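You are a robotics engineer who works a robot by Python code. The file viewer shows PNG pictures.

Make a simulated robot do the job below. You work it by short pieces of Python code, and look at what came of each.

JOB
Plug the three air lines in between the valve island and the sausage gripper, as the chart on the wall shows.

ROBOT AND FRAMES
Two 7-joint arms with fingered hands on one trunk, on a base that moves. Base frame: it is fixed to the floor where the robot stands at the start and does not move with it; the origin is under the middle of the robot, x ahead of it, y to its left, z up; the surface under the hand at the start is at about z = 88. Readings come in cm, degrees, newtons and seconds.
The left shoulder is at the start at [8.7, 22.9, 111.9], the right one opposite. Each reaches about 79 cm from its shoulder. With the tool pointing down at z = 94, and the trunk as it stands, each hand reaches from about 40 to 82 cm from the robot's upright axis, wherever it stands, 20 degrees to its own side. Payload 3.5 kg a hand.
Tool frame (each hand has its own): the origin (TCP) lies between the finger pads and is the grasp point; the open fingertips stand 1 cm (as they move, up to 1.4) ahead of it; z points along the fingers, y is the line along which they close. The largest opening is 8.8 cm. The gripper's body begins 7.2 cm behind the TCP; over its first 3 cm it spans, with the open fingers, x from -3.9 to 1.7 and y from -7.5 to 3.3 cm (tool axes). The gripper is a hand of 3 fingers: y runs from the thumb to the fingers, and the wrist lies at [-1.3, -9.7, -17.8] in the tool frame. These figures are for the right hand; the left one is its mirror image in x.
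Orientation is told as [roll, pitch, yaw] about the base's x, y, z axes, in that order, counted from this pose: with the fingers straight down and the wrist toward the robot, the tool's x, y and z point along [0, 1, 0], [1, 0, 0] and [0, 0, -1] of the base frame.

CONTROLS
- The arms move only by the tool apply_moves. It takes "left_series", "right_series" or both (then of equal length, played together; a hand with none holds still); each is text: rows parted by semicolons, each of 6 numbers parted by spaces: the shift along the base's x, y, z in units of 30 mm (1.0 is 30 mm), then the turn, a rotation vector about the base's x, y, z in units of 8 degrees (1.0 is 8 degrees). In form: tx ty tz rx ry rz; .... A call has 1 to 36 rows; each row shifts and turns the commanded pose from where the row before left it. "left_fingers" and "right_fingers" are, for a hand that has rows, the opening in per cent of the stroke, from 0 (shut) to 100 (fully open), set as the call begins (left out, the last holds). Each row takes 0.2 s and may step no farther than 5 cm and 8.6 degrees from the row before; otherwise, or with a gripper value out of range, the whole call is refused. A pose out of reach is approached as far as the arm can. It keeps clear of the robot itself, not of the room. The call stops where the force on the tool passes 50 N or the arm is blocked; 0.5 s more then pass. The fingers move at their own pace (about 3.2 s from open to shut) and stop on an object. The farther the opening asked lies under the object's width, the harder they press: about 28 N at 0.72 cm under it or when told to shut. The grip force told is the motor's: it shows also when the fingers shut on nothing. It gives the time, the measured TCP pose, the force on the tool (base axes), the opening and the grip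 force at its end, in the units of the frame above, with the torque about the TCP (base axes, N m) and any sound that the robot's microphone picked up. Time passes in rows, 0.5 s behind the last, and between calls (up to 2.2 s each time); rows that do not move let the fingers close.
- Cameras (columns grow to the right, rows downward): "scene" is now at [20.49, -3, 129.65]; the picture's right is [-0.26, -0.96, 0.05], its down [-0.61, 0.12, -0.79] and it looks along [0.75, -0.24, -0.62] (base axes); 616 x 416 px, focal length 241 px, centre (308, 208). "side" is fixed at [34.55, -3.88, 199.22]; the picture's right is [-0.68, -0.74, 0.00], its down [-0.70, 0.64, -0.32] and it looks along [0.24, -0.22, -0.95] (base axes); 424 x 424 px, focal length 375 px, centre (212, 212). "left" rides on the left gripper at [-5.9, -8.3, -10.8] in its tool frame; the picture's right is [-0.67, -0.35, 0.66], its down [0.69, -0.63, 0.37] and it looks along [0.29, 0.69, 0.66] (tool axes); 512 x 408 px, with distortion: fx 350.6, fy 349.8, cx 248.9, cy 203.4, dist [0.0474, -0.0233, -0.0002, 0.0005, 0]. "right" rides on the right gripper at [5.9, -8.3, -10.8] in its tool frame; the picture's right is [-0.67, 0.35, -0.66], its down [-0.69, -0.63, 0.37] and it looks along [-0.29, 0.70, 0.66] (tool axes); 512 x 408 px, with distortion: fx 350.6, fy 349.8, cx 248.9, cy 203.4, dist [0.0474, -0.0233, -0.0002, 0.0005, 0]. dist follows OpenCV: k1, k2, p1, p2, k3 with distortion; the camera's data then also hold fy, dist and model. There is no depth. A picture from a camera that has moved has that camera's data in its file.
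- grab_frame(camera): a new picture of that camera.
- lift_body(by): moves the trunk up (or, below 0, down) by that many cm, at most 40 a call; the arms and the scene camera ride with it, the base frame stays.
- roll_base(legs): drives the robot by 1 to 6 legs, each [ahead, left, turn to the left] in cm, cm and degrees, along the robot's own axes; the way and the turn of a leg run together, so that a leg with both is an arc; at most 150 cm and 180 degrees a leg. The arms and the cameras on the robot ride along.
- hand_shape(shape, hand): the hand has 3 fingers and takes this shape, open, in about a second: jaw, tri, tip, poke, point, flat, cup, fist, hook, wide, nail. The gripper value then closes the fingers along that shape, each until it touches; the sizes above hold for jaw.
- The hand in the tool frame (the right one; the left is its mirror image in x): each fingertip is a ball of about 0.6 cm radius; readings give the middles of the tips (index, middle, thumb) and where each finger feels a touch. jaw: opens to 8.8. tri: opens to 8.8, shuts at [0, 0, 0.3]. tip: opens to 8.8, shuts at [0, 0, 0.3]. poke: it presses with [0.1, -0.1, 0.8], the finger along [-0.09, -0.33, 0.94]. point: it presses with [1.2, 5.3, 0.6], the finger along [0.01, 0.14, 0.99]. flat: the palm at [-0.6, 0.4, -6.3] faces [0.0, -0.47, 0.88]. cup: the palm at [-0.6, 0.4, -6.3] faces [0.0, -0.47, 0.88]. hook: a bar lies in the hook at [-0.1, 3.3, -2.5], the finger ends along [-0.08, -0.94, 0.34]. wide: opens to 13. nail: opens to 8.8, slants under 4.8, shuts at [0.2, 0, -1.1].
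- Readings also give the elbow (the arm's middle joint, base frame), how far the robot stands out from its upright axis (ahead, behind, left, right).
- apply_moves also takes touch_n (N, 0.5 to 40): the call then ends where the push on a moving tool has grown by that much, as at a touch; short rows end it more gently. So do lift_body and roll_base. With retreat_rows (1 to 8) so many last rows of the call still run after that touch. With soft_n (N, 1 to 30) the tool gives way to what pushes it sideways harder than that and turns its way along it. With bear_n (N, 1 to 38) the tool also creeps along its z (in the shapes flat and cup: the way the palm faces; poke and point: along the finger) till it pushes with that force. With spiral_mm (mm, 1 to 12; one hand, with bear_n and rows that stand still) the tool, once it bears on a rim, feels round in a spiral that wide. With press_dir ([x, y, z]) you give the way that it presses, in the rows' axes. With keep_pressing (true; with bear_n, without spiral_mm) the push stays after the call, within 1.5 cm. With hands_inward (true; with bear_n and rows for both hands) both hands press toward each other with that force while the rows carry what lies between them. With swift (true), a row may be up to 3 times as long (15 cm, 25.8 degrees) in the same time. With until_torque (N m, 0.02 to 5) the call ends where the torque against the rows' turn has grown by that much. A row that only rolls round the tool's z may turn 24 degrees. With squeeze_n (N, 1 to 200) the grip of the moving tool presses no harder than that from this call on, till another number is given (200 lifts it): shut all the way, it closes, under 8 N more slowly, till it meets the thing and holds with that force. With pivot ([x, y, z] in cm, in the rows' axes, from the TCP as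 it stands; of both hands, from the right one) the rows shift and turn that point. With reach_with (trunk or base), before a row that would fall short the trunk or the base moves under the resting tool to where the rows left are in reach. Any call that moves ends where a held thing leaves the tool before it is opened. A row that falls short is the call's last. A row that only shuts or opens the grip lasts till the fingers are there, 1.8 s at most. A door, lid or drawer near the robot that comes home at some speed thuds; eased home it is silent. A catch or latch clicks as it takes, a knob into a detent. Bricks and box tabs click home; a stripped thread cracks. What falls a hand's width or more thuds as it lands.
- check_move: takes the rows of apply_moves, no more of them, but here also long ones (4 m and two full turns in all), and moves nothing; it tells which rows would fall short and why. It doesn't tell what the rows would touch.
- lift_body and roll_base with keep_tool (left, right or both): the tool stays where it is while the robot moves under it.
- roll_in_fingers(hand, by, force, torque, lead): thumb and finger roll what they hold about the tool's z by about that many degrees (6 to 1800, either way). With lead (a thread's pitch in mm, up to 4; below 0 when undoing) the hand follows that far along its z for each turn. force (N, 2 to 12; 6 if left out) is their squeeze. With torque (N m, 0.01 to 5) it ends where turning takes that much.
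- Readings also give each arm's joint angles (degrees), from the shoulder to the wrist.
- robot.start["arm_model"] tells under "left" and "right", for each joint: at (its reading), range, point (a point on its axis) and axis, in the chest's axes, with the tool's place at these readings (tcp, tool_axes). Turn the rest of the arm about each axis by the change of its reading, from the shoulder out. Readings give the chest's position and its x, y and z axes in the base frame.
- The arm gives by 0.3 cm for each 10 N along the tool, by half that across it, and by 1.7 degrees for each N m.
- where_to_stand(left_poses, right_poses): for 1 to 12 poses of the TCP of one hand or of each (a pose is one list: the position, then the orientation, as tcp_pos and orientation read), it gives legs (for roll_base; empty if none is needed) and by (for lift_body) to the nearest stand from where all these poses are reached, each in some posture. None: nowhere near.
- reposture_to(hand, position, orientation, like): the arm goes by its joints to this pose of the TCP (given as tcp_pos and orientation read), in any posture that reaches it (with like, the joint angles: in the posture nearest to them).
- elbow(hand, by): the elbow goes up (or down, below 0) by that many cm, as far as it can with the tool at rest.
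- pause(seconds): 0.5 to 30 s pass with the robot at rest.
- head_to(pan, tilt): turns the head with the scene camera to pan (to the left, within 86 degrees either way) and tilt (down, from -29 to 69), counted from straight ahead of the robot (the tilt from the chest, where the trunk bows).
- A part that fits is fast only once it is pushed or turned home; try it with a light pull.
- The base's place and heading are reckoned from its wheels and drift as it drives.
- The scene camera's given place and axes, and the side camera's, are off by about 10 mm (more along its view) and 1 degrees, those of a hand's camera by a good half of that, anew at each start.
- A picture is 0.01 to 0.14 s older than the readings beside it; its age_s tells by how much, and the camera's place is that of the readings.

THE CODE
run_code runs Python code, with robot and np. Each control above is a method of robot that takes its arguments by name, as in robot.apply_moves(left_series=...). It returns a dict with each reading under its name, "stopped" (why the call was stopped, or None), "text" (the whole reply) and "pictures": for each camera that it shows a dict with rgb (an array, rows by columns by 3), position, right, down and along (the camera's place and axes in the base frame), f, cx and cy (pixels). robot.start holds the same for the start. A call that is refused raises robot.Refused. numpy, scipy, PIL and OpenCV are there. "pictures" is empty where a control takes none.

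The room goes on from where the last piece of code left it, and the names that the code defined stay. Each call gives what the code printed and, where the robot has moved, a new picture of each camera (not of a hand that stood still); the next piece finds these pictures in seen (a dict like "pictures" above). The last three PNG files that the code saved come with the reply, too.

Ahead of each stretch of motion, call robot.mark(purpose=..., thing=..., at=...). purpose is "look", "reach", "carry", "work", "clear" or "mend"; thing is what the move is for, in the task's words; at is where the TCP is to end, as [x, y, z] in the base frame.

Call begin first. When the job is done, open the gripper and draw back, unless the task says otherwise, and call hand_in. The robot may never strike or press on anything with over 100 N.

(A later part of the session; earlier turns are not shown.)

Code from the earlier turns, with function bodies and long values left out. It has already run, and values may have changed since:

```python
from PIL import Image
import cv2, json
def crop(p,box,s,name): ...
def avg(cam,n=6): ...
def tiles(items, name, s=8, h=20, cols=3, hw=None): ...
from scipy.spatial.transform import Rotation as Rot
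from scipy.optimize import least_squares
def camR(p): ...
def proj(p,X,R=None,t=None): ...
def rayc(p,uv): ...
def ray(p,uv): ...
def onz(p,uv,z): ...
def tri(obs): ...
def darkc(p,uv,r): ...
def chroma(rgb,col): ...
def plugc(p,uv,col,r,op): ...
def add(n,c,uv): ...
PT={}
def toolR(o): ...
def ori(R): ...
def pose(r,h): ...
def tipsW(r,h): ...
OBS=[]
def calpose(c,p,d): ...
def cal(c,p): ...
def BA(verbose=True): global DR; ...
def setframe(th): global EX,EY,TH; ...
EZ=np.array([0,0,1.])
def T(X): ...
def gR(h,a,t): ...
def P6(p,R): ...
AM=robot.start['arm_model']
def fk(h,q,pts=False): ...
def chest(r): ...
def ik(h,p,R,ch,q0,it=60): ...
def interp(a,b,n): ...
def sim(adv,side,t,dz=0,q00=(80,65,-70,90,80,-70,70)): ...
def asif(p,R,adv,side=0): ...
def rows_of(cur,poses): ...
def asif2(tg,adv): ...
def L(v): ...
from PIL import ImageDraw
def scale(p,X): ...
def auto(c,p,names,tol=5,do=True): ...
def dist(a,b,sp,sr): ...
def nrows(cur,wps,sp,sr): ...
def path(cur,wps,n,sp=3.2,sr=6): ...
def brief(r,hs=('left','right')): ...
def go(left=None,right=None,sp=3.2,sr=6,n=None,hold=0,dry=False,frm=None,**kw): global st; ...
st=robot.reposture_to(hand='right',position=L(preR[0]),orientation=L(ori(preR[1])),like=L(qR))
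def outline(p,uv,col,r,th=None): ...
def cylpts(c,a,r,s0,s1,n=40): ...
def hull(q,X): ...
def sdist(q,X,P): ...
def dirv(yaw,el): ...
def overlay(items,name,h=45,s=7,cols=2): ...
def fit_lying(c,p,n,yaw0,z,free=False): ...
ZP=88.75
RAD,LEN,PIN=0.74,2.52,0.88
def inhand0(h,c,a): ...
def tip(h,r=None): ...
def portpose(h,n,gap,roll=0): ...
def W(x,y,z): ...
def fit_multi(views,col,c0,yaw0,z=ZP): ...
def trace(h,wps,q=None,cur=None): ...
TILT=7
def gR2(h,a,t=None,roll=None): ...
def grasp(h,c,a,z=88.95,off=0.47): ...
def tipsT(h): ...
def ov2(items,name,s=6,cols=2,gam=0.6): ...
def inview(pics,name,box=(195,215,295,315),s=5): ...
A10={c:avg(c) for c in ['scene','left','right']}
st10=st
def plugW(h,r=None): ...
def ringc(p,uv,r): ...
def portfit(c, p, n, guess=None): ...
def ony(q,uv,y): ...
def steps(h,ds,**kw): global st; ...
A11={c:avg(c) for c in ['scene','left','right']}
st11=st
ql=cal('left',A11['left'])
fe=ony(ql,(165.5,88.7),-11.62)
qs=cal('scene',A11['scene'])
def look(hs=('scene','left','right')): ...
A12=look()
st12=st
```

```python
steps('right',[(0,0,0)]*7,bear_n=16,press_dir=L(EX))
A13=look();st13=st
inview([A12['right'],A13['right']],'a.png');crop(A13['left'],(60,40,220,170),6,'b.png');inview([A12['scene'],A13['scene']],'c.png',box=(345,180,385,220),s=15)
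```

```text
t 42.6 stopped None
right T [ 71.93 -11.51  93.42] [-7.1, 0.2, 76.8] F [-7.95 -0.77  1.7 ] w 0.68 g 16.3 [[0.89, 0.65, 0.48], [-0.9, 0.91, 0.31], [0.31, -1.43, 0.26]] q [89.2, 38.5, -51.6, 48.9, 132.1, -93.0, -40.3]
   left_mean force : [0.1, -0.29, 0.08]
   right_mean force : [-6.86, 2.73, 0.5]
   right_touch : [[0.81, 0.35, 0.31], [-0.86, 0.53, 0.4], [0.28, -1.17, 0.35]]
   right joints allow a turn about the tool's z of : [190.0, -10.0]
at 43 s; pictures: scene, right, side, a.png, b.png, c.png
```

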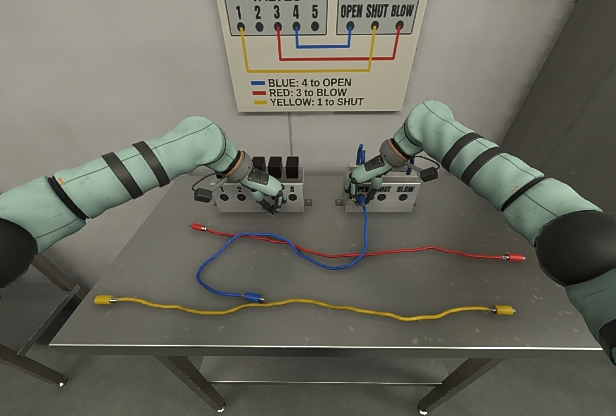

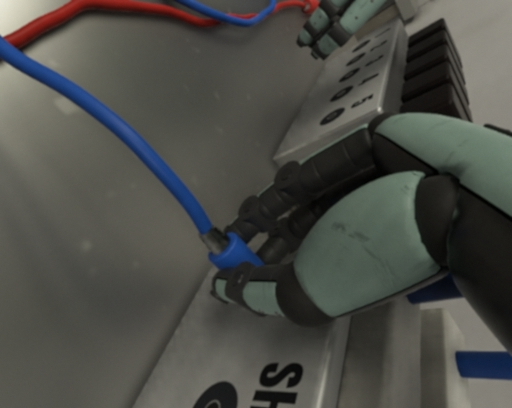

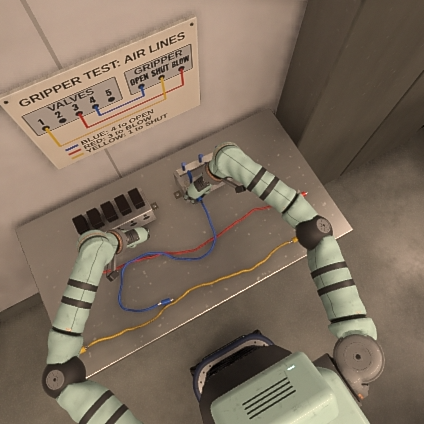

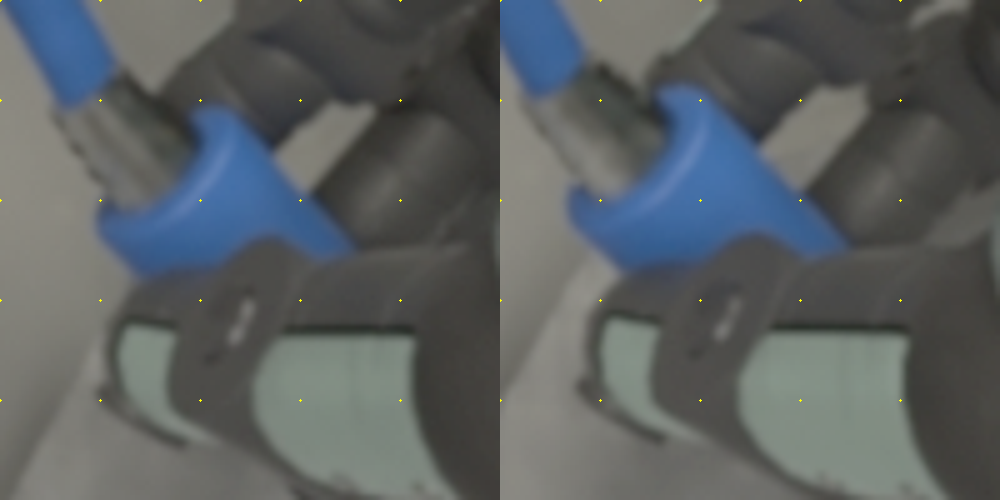

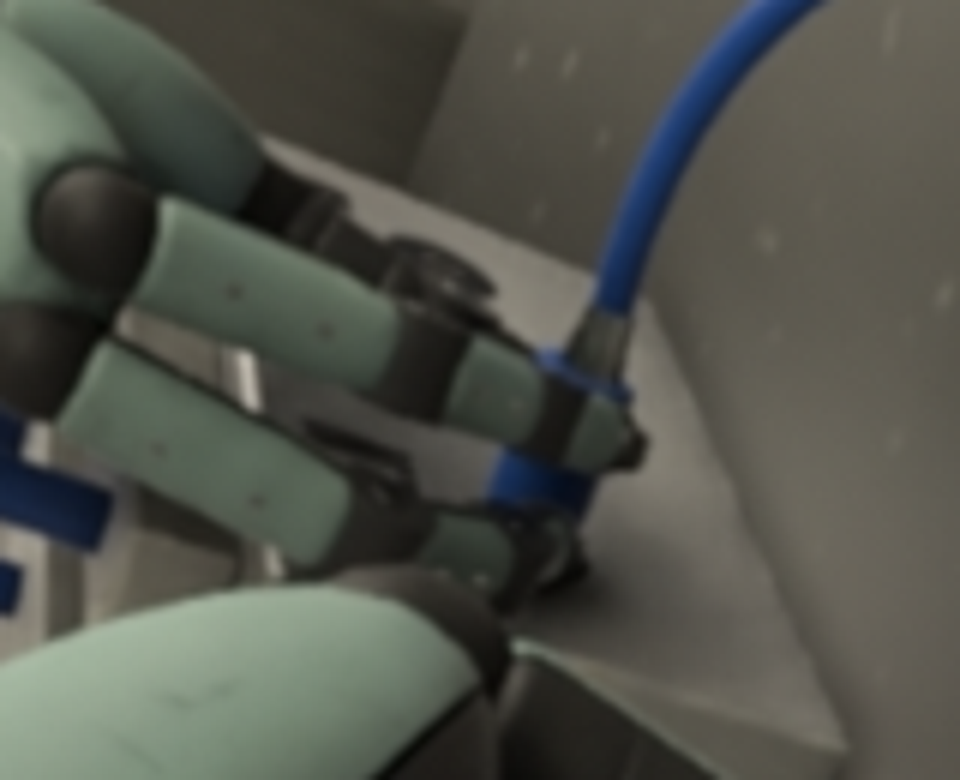

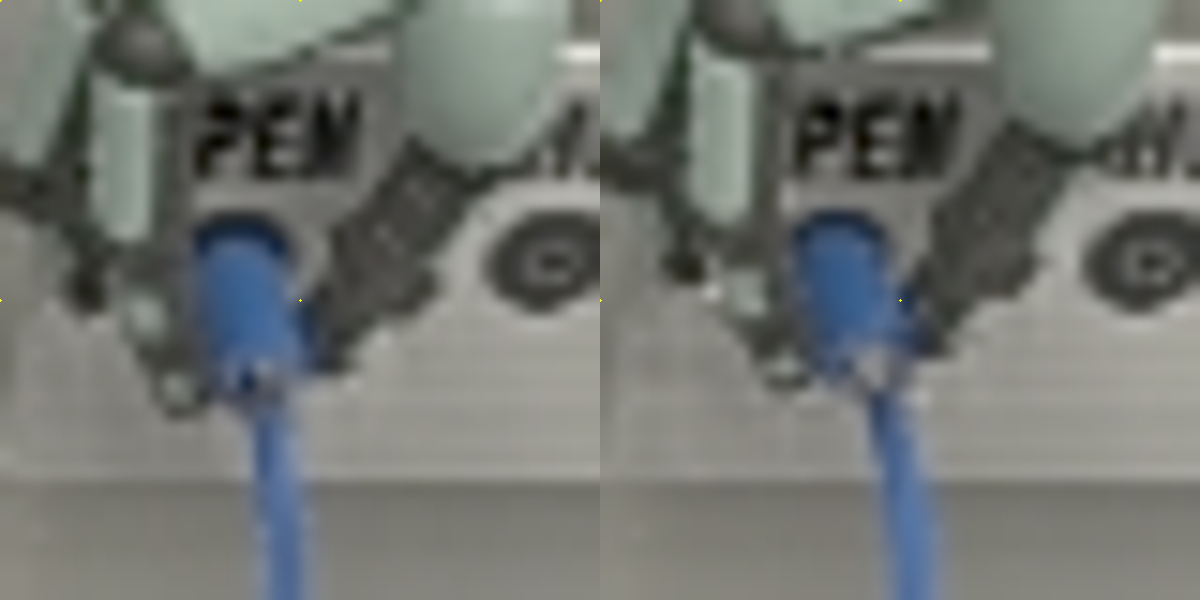

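```python
for nm,A,uv in(('11',A11,(633,292)),('12',A12,(629,304)),('13',A13,(612,311))):
    ql=cal('left',A['left']);fe=ony(ql,np.array(uv)/6+(60,40),-11.62);print(nm,fe,'front',fe[0]+3.51,T(A['left']['position']))
print(st['text'])
ch=chest(st)
for r in (st10,st11,st12,st13):
    c_,R_=chest(r);p,R=fk('right',r['right_joint angles']);print(T(c_+R_@p),T(r['right_tcp_pos']),T(c_))
cc=PT['OPEN']-(LEN/2)*EX+0.09*EZ
ov2([(cal('right',A13['right']),cc,EX,[],50),(cal('left',A13['left']),cc,EX,[],45),(cal('scene',A13['scene']),cc,EX,[],12)],'a.png',cols=3)
sd=avg('side',8);inview([sd],'b.png',box=(180,175,220,215),s=20)
```

```text
11 [ 69.11 -11.62  93.03] front 72.62036825979439 [ 60.18  17.35 102.38]
12 [ 69.5  -11.62  93.2 ] front 73.00725924615524 [ 60.32  17.35 102.5 ]
13 [ 69.67 -11.62  93.39] front 73.18125314195177 [ 60.3   17.33 102.51]
time_s: 42.6
left_tcp_pos: [68.64, -7.86, 93.22]
left_orientation: [13.1, 0.0, -103.8]
left_wrist_force: [-0.6, 1.6, -0.4]
left_mean force: [0.1, -0.29, 0.08]
left_ft_torque: [-0.03, -0.02, 0.0]
left_width: 0.02
left_gripper_force: 3.2
left_shape: jaw
left_fingertips: [[-0.44, 0.37, 0.37], [0.9, 0.11, 0.34], [0.08, -0.37, 0.19]]
left_joint angles: [89.9, 48.4, -64.3, 73.3, 127.4, -71.3, -36.0]
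left_elbow: [50.18, 25.15, 109.34]
right_tcp_pos: [66.93, -28.76, 93.42]
right_orientation: [-7.1, 0.2, 76.8]
right_wrist_force: [-7.9, 1.2, 1.7]
right_mean force: [-6.86, 2.73, 0.5]
right_ft_torque: [0.0, -0.02, -0.08]
right_width: 0.68
right_gripper_force: 16.3
right_shape: jaw
right_fingertips: [[0.89, 0.65, 0.48], [-0.9, 0.91, 0.31], [0.31, -1.43, 0.26]]
right_touch: [[0.81, 0.35, 0.31], [-0.86, 0.53, 0.4], [0.28, -1.17, 0.35]]
right_joint angles: [89.2, 38.5, -51.6, 48.9, 132.1, -93.0, -40.3]
right_elbow: [35.25, -40.8, 107.76]
right joints allow a turn about the tool's z of: [190.0, -10.0]
trunk travel left (down, up): [-17.2, 28.2]
robot x, y, heading: [5.32, -1.22, -14.1]
stands out: [71.3, 24.8, 42.8, 38.8]
chest position: [8.73, -1.94, 109.22]
chest axes: [[0.9478, -0.2381, -0.2121], [0.2437, 0.9699, 0.0001], [0.2057, -0.0517, 0.9773]]
head pan, tilt: [-0.1, 27.9]
[ 68.23 -11.02  93.46] [ 68.48 -11.2   93.15] [  9.18   0.45 109.15]
[ 70.76 -11.25  93.64] [ 71.1  -11.49  93.24] [  9.14   0.48 109.15]
[ 70.92 -11.41  93.72] [ 71.11 -11.51  93.39] [  8.94   0.29 109.22]
[ 71.52 -11.52  93.7 ] [ 71.93 -11.51  93.42] [  8.94   0.25 109.22]
at 43 s; pictures: a.png, b.png
```

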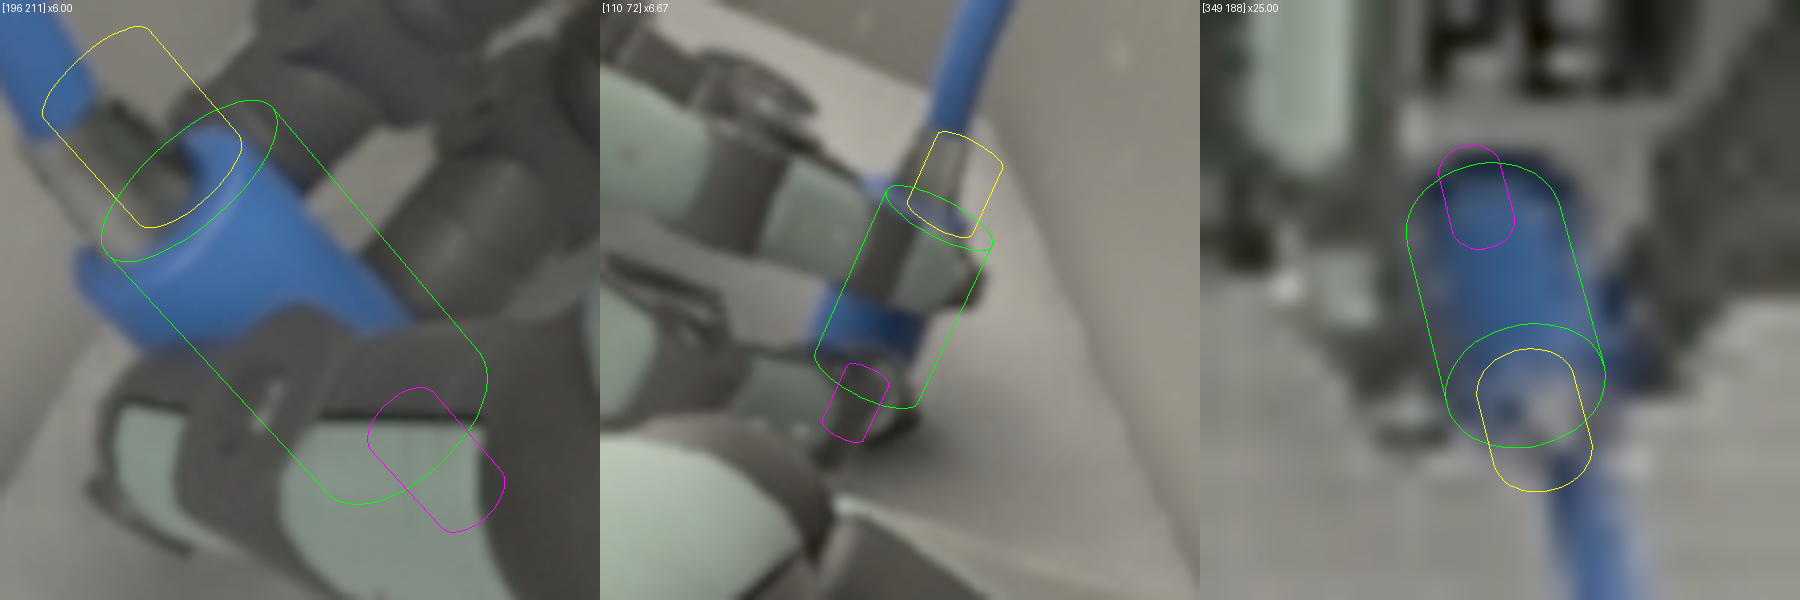

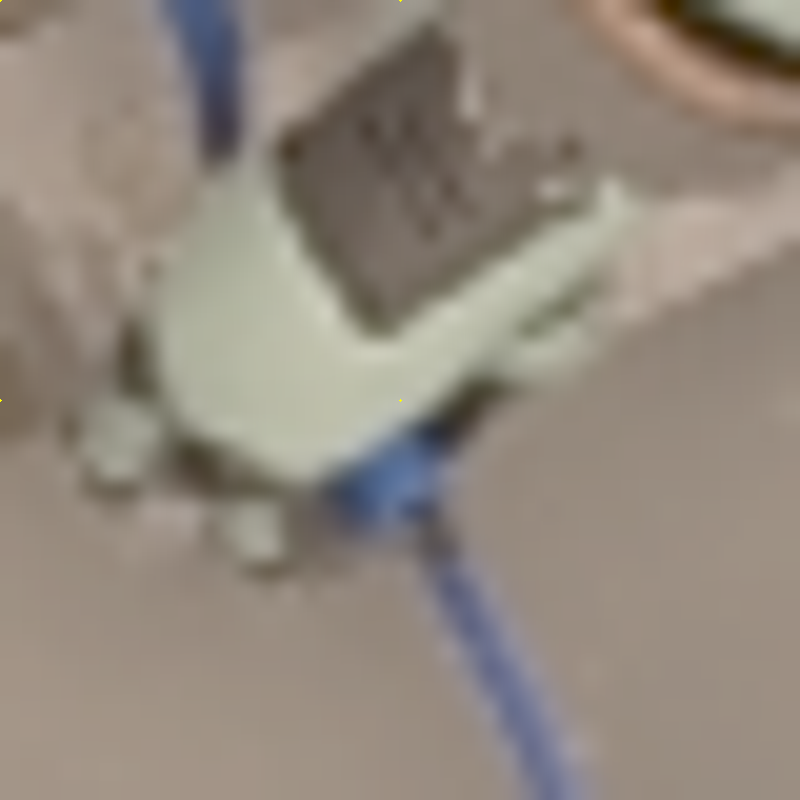

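```python
steps('right',[(0,.04,-.1),(0,.04,-.1),(0,.02,-.05),(0,0,0),(0,0,0)],bear_n=13,press_dir=L(EX),squeeze_n=20)
A14=look();st14=st
inview([A13['right'],A14['right']],'a.png');inview([A13['left'],A14['left']],'b.png',box=(100,70,210,170),s=6);inview([A13['scene'],A14['scene']],'c.png',box=(345,180,385,220),s=15)
```

```text
t 44.0 stopped None
right T [ 72.07 -11.4   93.29] [-7.3, 0.4, 76.8] F [-9.92 -0.75  2.9 ] w 0.61 g 19.8 [[0.51, 0.77, 0.31], [-0.78, 0.93, 0.35], [0.19, -1.26, 0.19]] q [89.4, 37.9, -51.5, 47.7, 132.0, -93.1, -40.9]
   left_mean force : [0.03, 0.21, -0.45]
   right_mean force : [-9.29, 1.62, 2.27]
   right_touch : [[0.47, 0.47, 0.37], [-0.76, 0.46, 0.38], [0.19, -0.97, 0.29]]
   right joints allow a turn about the tool's z of : [180.0, -10.0]
   heard : snap
at 44 s; pictures: scene, side, a.png, b.png, c.png
```

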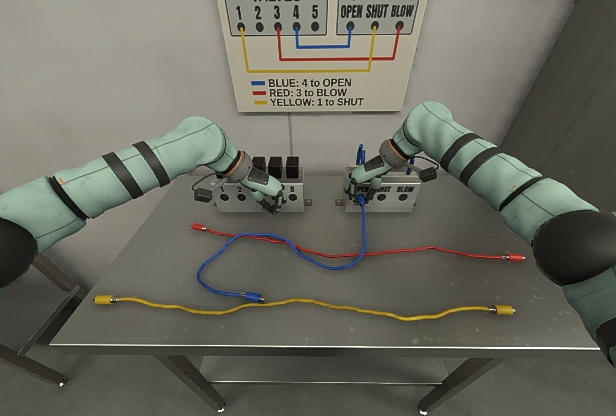

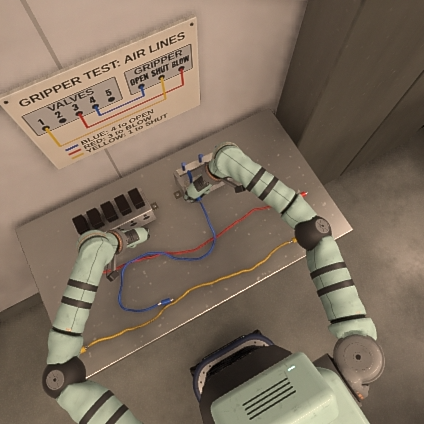

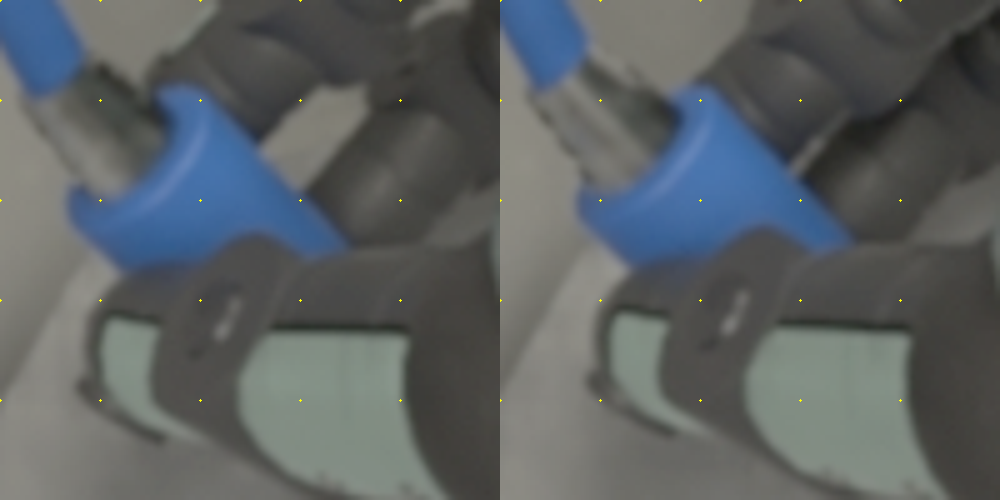

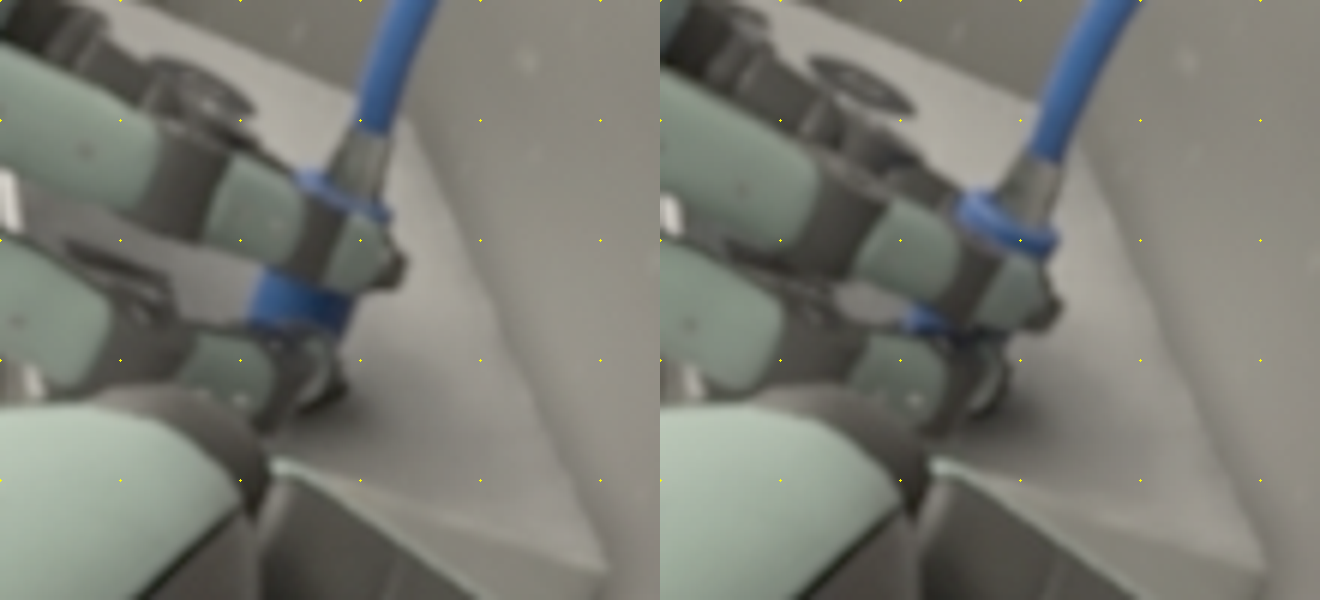

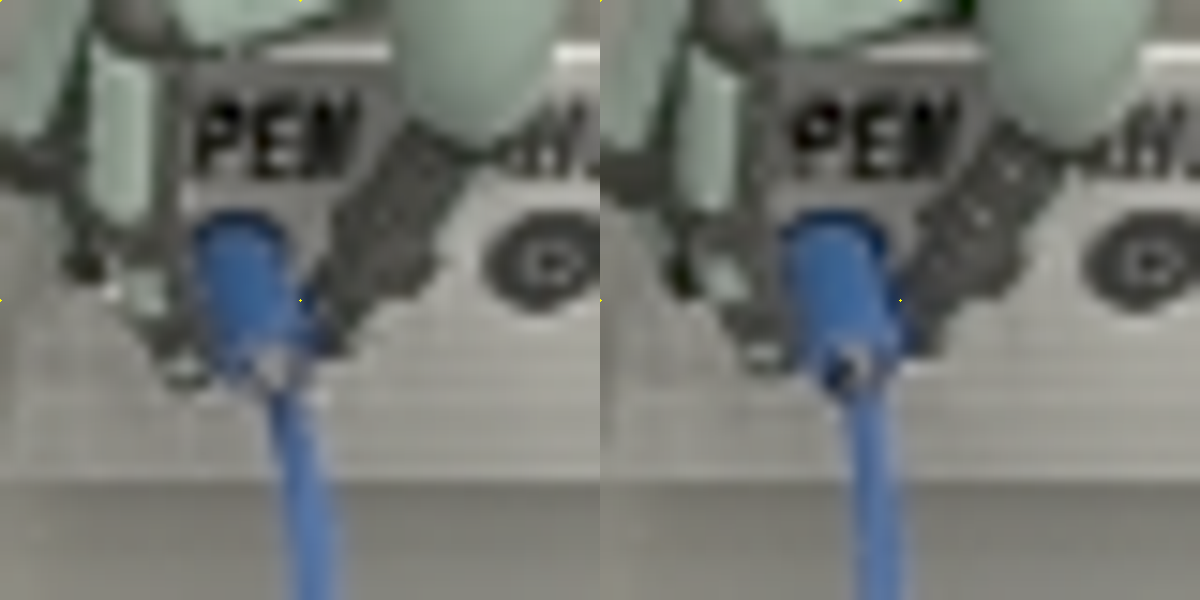

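```python
robot.mark(purpose='work',thing='blue air line in OPEN, light pull',at=L(np.array(st['right_tcp_pos'])-0.7*EX))
steps('right',[(-.2,0,.03),(-.2,0,.02),(-.15,0,0),(-.15,0,0),(0,0,0),(0,0,0)],squeeze_n=14)
A15=look();st15=st
inview([A14['right'],A15['right']],'a.png');inview([A14['left'],A15['left']],'b.png',box=(100,70,210,170),s=6)
```

```text
t 45.3 stopped None
right T [ 71.51 -11.38  93.13] [-7.2, 0.4, 77.0] F [-0.56 -1.07  1.9 ] w 0.64 g 14.2 [[0.39, 0.88, 0.36], [-0.78, 0.93, 0.35], [-0.17, -1.37, 0.25]] q [88.4, 39.4, -51.5, 51.4, 131.7, -92.5, -39.6]
   left_mean force : [0.41, -0.44, -0.75]
   right_mean force : [-2.08, -1.65, 2.58]
   right_touch : [[0.4, 0.44, 0.4], [-0.86, 0.57, 0.28], [-0.22, -1.0, 0.35]]
   right joints allow a turn about the tool's z of : [190.0, -20.0]
at 45 s; pictures: scene, right, side, a.png, b.png
```

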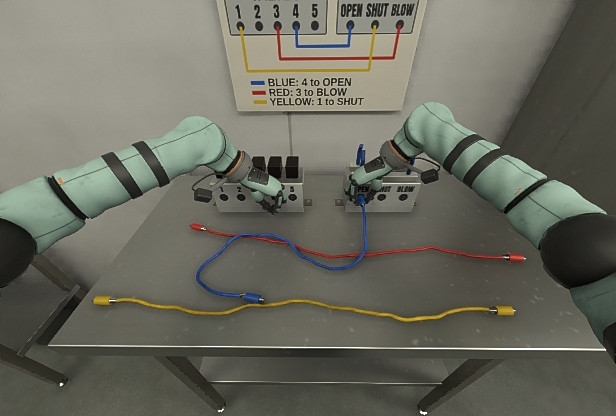

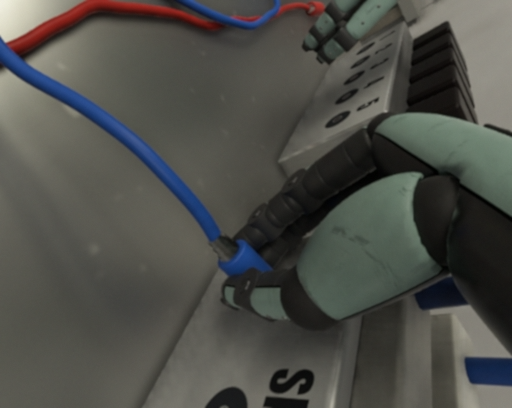

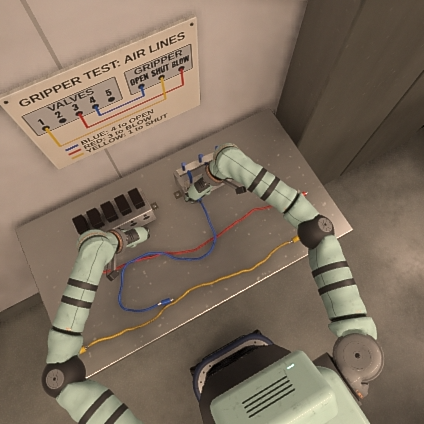

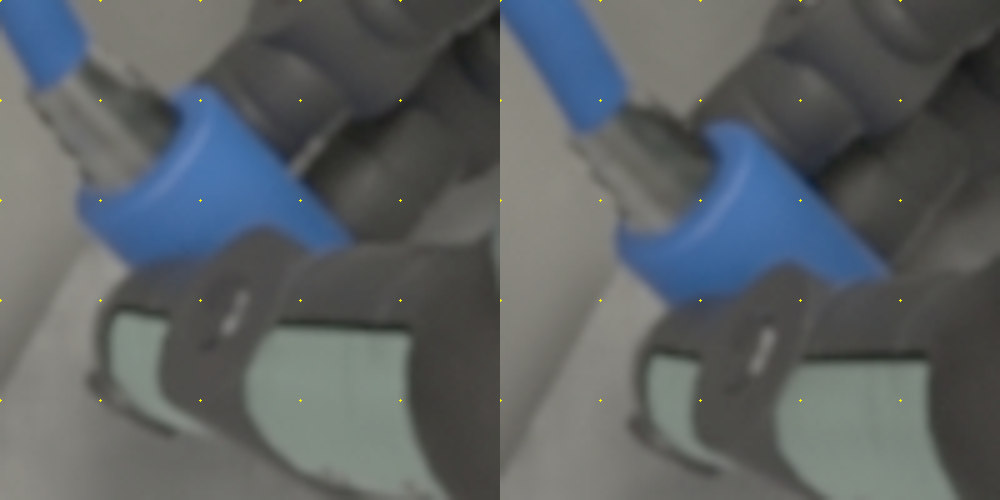

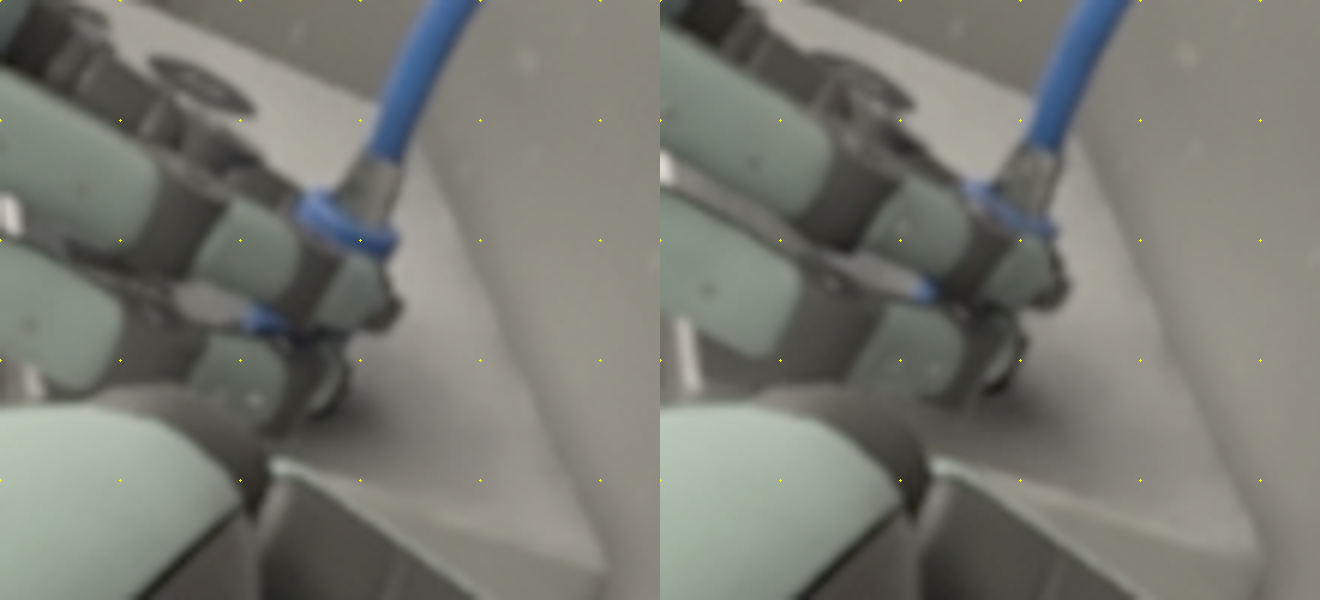

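```python
steps('right',[(-.15,-.03,.03),(-.15,-.02,.02),(-.12,0,0),(0,0,0),(0,0,0)])
A16=look();st16=st
inview([A15['right'],A16['right']],'a.png');inview([A15['left'],A16['left']],'b.png',box=(100,70,210,170),s=6)
```

```text
t 46.4 stopped None
right T [ 71.18 -11.54  93.11] [-7.2, 0.4, 77.0] F [ 6.16 -1.13  1.7 ] w 0.59 g 13.9 [[0.3, 0.81, 0.38], [-1.0, 0.95, 0.39], [-0.4, -1.47, 0.16]] q [87.7, 40.4, -51.4, 53.8, 131.5, -92.0, -38.7]
   left_mean force : [-0.06, 0.48, 0.63]
   right_mean force : [4.74, -2.46, 1.81]
   right_touch : [[0.3, 0.45, 0.34], [-0.97, 0.57, 0.31], [-0.4, -0.96, 0.3]]
   right joints allow a turn about the tool's z of : [190.0, -20.0]
at 46 s; pictures: scene, right, side, a.png, b.png
```

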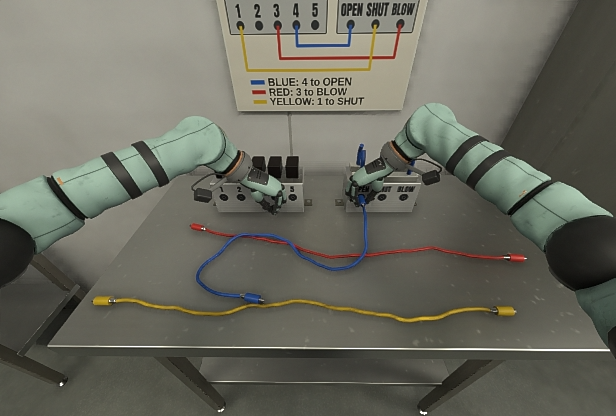

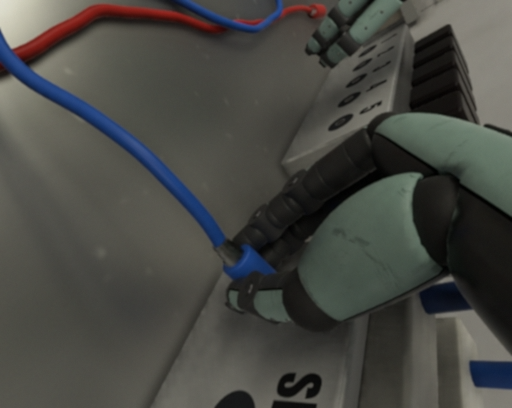

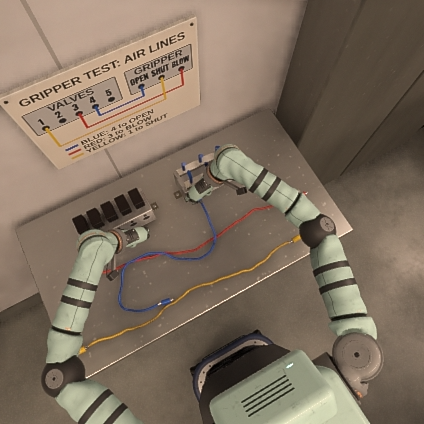

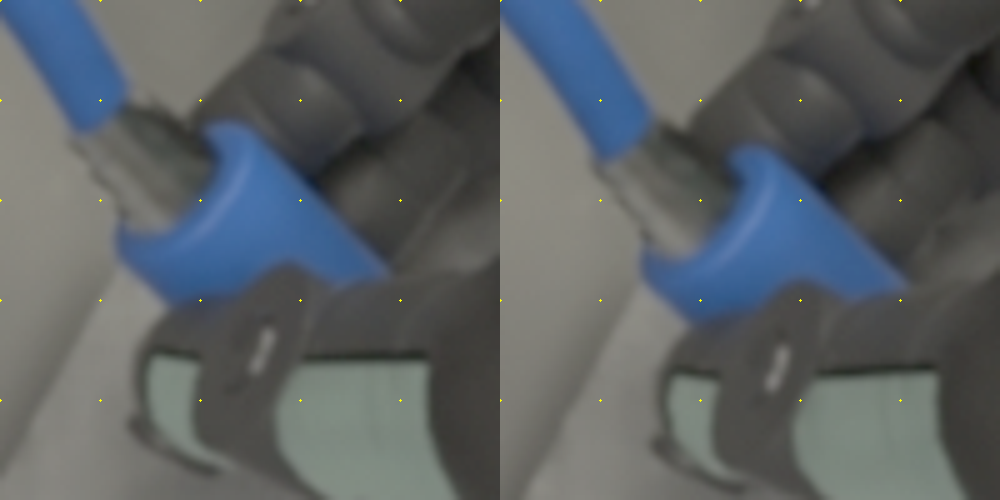

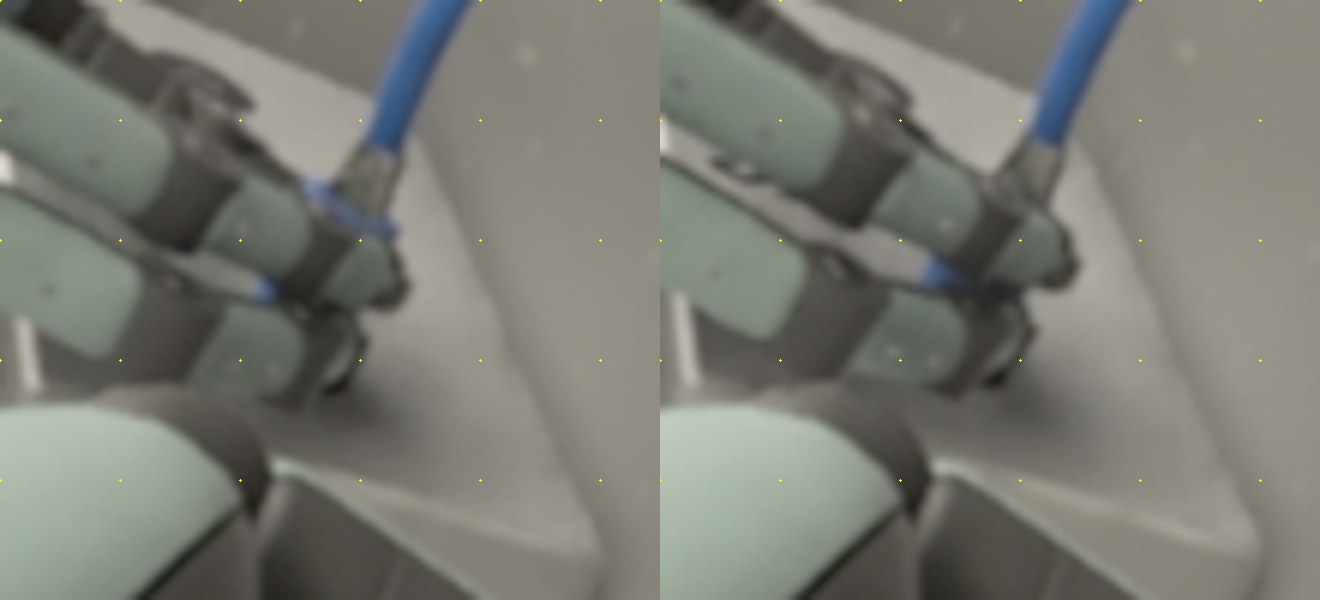

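```python
robot.mark(purpose='clear',thing='blue air line in OPEN',at=L(np.array(st['right_tcp_pos'])+W(-2,-1,6)))
steps('right',[(.15,0,0),(.05,0,0),(0,0,.1),(-.1,0,.7),(-.4,0,1.6),(-.7,-.3,1.8),(-.6,-.5,1.3),(-.3,-.2,.5)],right_fingers=36)
A17=look(('scene','left','right','side'));st17=st
qs=cal('scene',A17['scene']);qd=cal('side',A17['side'])
c1,y1,o1=fit_multi([qs],'b',onz(qs,(253,298),ZP),-100)
overlay(o1,'a.png',s=7,cols=1)
def topview(q,name,x0=40,x1=80,y0=-48,y1=44,s=13,z=88.4):
    ys=np.arange(y1,y0,-1/s);xs=np.arange(x1,x0,-1/s);Y,X=np.meshgrid(ys,xs)
    U=proj(q,np.outer(X.ravel(),EX)+np.outer(Y.ravel(),EY)+z*EZ).astype(np.float32)-.5
    im=Image.fromarray(cv2.remap(q['rgb'],U[:,0].reshape(X.shape),U[:,1].reshape(X.shape),cv2.INTER_CUBIC));d=ImageDraw.Draw(im)
    k=5 if s<30 else 2
    for y in range(int(np.ceil(y0/k))*k,int(y1),k):
        d.text(((y1-y)*s,0),str(y))
        for x in range(int(np.ceil(x0/k))*k,int(x1),k): d.ellipse([(y1-y)*s-1,(x1-x)*s-1,(y1-y)*s+1,(x1-x)*s+1],fill=(255,255,255));d.text((0,(x1-x)*s),str(x))
    im.save(name)
topview(qs,'b.png');topview(qs,'c.png',44,56,2,20,50)
a1=dirv(y1,0)
trace('left',[(W(60,10,98),gR2('left',dirv(y1/2,0))),(c1+3.5*EZ,gR2('left',a1)),(c1,gR2('left',a1)),(W(60,8,96),gR2('left',dirv(y1/2,0))),(PT['v4']-1.2*EX,gR('left',EX,TILT))])
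```

```text
t 48.3 stopped None
right T [ 69.27 -12.4   99.1 ] [-7.2, 0.3, 77.3] F [-0.56 -0.24  0.4 ] w 3.07 g 0.0 [[0.51, 2.14, 0.32], [-0.97, 2.15, 0.41], [-0.04, -2.27, 0.29]] q [90.9, 46.1, -50.2, 61.4, 135.9, -97.0, -30.4]
   right joints allow a turn about the tool's z of : [190.0, -30.0]
b [49.35 10.6  88.75] -94.24703356985351
  left [60. 10. 98.] [  90.   41.  -51.   65.  163. -126.  -46.] 0.0 0.0 [ 44.  33. 109.]
  left [49.35 10.6  92.25] [  99.   47.  -80.   86.  164. -126.  -80.] 6.0 6.1 [ 43.  34. 113.]
  left [49.35 10.6  88.75] [  93.   45.  -77.   86.  164. -125.  -80.] 2.8 5.7 [ 43.  34. 109.]
  left [60.  8. 96.] [  89.   38.  -52.   64.  159. -122.  -49.] 0.0 3.0 [ 44.  32. 108.]
  left [72.06  8.94 92.95] [ 87.  30. -39.  44. 120. -97. -37.] 0.0 0.0 [ 45.  28. 106.]
left hand would fall short: row 2, 3, 4 (row 2: joint 5 at its end (1 is at the shoulder); short by 10.7 cm and 41.0 degrees; another posture of the arm reaches the last pose; with reach_with the robot looks for a place from which the rows are in reach)
left fingertips at the last pose, as now bent (base frame): [[71.5, -9.3, 92.5], [72.8, -9.4, 92.8], [72.2, -8.6, 92.8]]
at 48 s; pictures: scene, right, side, a.png, b.png, c.png
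```

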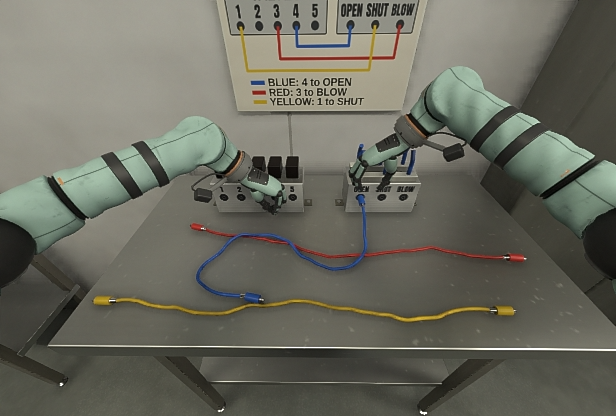

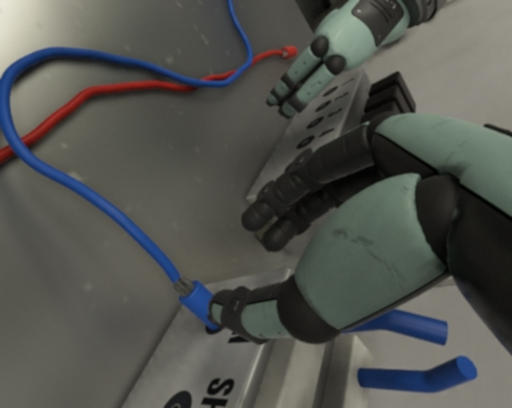

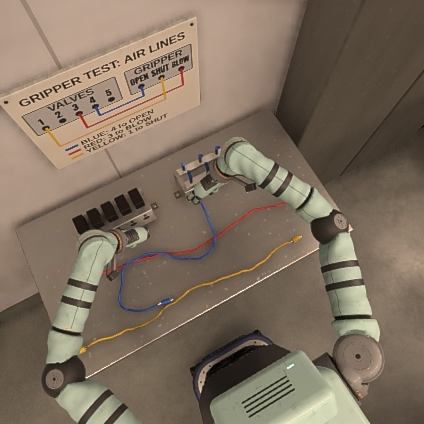

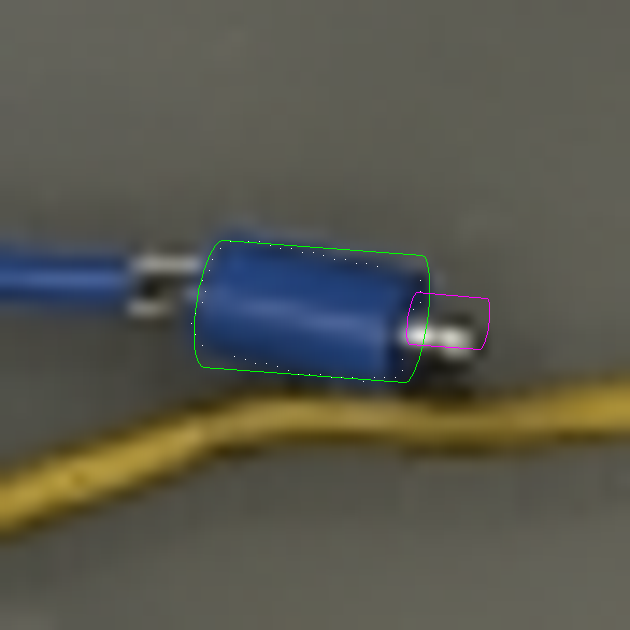

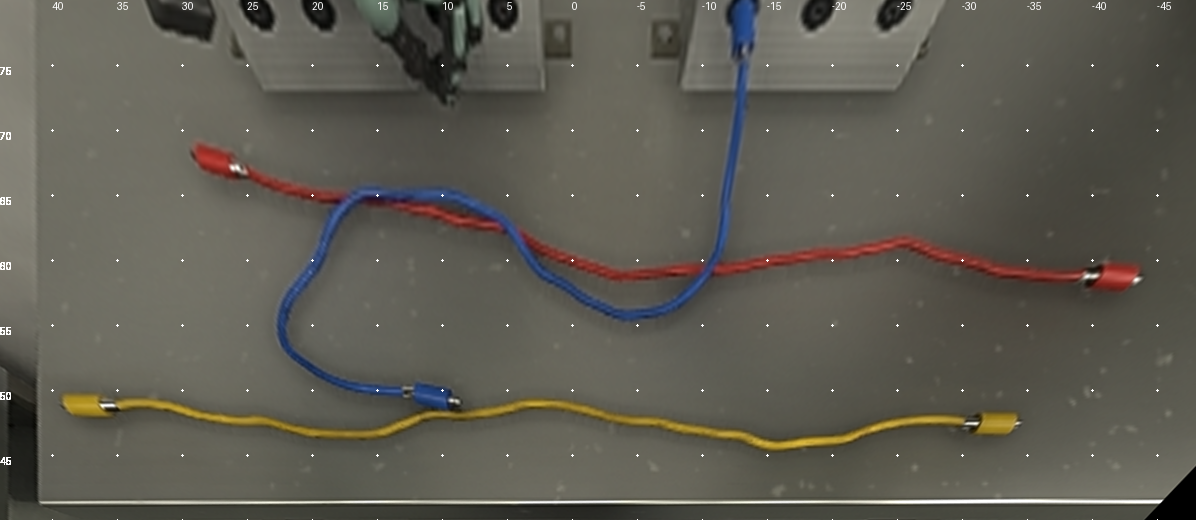

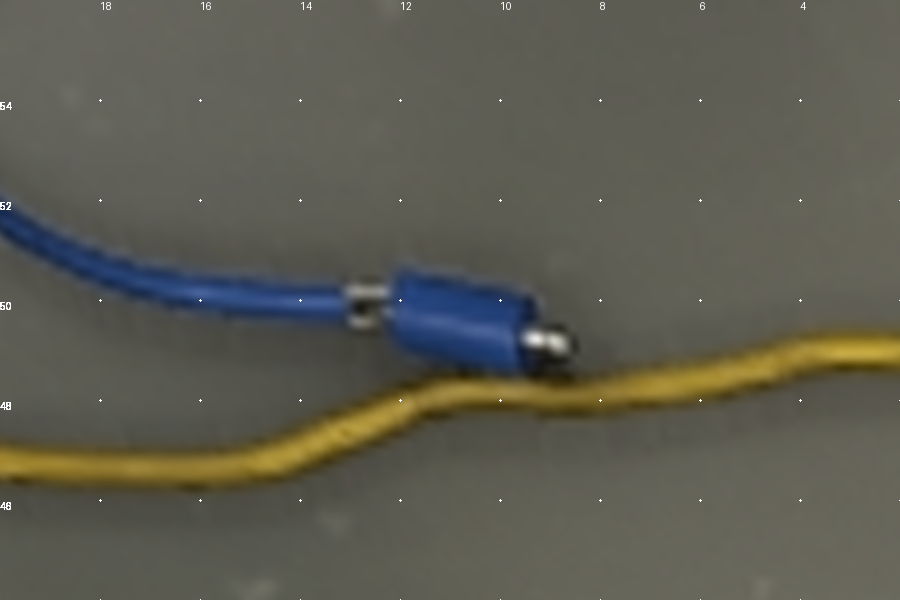

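```python
ch=chest(st)
def bestq(h,p,R,q0):
    cp,cR=ch;p=cR.T@(p-cp);R=cR.T@R;rg=np.array(AM[h]['range']);mid=rg.mean(1);hw=(rg[:,1]-rg[:,0])/2
    def f(q):
        pp,RR=fk(h,q);return np.r_[10*(p-pp),200*Rot.from_matrix(R@RR.T).as_rotvec(),((q-mid)/hw)**9]
    s=least_squares(f,np.array(q0,float));return s.x.round(),round(np.linalg.norm(s.fun[:6])/10,2)
hp=W(50.1,15,89)
for yaw in(-92,-75,-60):
    for t,ro in((7,2),(-10,2),(20,2),(0,-12)):
        R=gR2('left',dirv(yaw,0),t,ro)
        c=robot.check_move(left_series=rows_of(pose(st,'left'),[(hp+W(1,0,4),R),(hp,R)]))['text'].split('\n')[0]
        print(yaw,t,ro,bestq('left',hp,R,(95,50,-75,90,160,-120,-70)),c[:130])
```

```text
-92 7 2 (array([  92.,   51.,  -78.,   88.,  171., -126.,  -83.]), np.float64(0.0)) left hand would fall short: row 1, 2 (row 1: joint 5 at its end (1 is at the shoulder); short by 6.0 cm and 30.0 degrees; another 
-92 -10 2 (array([ 103.,   44.,  -93.,   85.,  174., -129.,  -74.]), np.float64(0.01)) left hand would fall short: row 1, 2 (row 1: joint 5 at its end (1 is at the shoulder); short by 7.2 cm and 37.0 degrees; another 
-92 20 2 (array([  82.,   54.,  -65.,   89.,  171., -125.,  -89.]), np.float64(0.0)) left hand would fall short: row 1, 2 (row 1: joint 5 at its end (1 is at the shoulder); short by 5.1 cm and 26.0 degrees; another 
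-92 0 -12 (array([  96.,   54.,  -80.,  100.,  154., -114.,  -80.]), np.float64(0.0)) every row is in reach
-75 7 2 (array([  81.,   53.,  -62.,   91.,  165., -123.,  -67.]), np.float64(0.0)) left hand would fall short: row 1, 2 (row 1: joint 5 at its end (1 is at the shoulder); short by 3.5 cm and 14.0 degrees; another 
-75 -10 2 (array([  94.,   48.,  -80.,   84.,  172., -128.,  -58.]), np.float64(0.01)) left hand would fall short: row 1, 2 (row 1: joint 5 at its end (1 is at the shoulder); short by 5.6 cm and 24.0 degrees; another 
-75 20 2 (array([  70.,   55.,  -48.,   95.,  161., -121.,  -74.]), np.float64(0.0)) left hand would fall short: row 1 (row 1: joint 5 at its end (1 is at the shoulder); short by 1.6 cm and 7.0 degrees; another post
-75 0 -12 (array([  89.,   56.,  -71.,  101.,  151., -113.,  -64.]), np.float64(0.0)) every row is in reach
-60 7 2 (array([  71.,   53.,  -49.,   95.,  157., -119.,  -54.]), np.float64(0.0)) every row is in reach
-60 -10 2 (array([  85.,   49.,  -67.,   86.,  168., -127.,  -45.]), np.float64(0.0)) left hand would fall short: row 1, 2 (row 1: joint 5 at its end (1 is at the shoulder); short by 3.8 cm and 14.0 degrees; another 
-60 20 2 (array([  60.,   54.,  -35.,  100.,  152., -115.,  -62.]), np.float64(0.0)) every row is in reach
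-60 0 -12 (array([  82.,   56.,  -62.,  102.,  147., -111.,  -50.]), np.float64(0.0)) every row is in reach
at 48 s; pictures: scene, side
```

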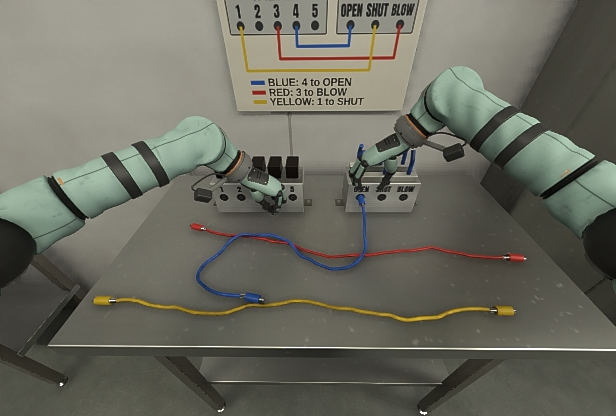

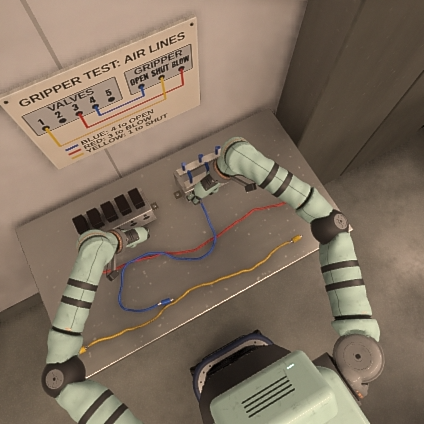

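```python
hp=W(50.3,13.9,89.2)
for yaw,t,ro in((-80,7,-3),(-80,7,-5),(-80,7,-7),(-80,7,-9),(-80,7,-11)):
    R=gR2('left',dirv(yaw,0),t,ro)
    wp=[(W(62,11,96),gR2('left',dirv(-25,0),t,ro)),(hp+W(0.3,0,2.8),R)]
    c=robot.check_move(left_series=rows_of(pose(st,'left'),path(pose(st,'left'),wp,13)+[(hp,R)]))['text'].split('\n')[0]
    print(yaw,t,ro,c[:130])
    if 'every row' in c: break
RO=ro
robot.mark(purpose='mend',thing='blue air line, valve end',at=L(hp))
go(left=wp,n=13,left_fingers=22)
A18=look(('scene','left'));st18=st
tipsT('left')
topview(cal('left',A18['left']),'c.png',44,56,4,22,50,z=88.5)
```

```text
-80 7 -3 left hand would fall short: row 11, 12 (row 11: joint 5 at its end (1 is at the shoulder); short by 1.6 cm and 7.0 degrees; anothe
-80 7 -5 every row is in reach
t 51.3 stopped None
left T [50.7  13.89 91.98] [7.1, 4.9, 175.6] F [-0.63 -0.37  0.5 ] w 1.99 g 0.1 [[-0.49, 1.58, 0.26], [0.9, 1.46, 0.28], [-0.02, -1.55, 0.21]] q [86.9, 54.2, -63.6, 95.4, 163.2, -122.5, -67.6]
   left joints allow a turn about the tool's z of : [0.0, -200.0]
tips [[49.1, 14.07, 91.53], [49.44, 12.73, 91.69], [52.24, 14.15, 91.9]]
touch []
at 51 s; pictures: scene, left, side, c.png
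```

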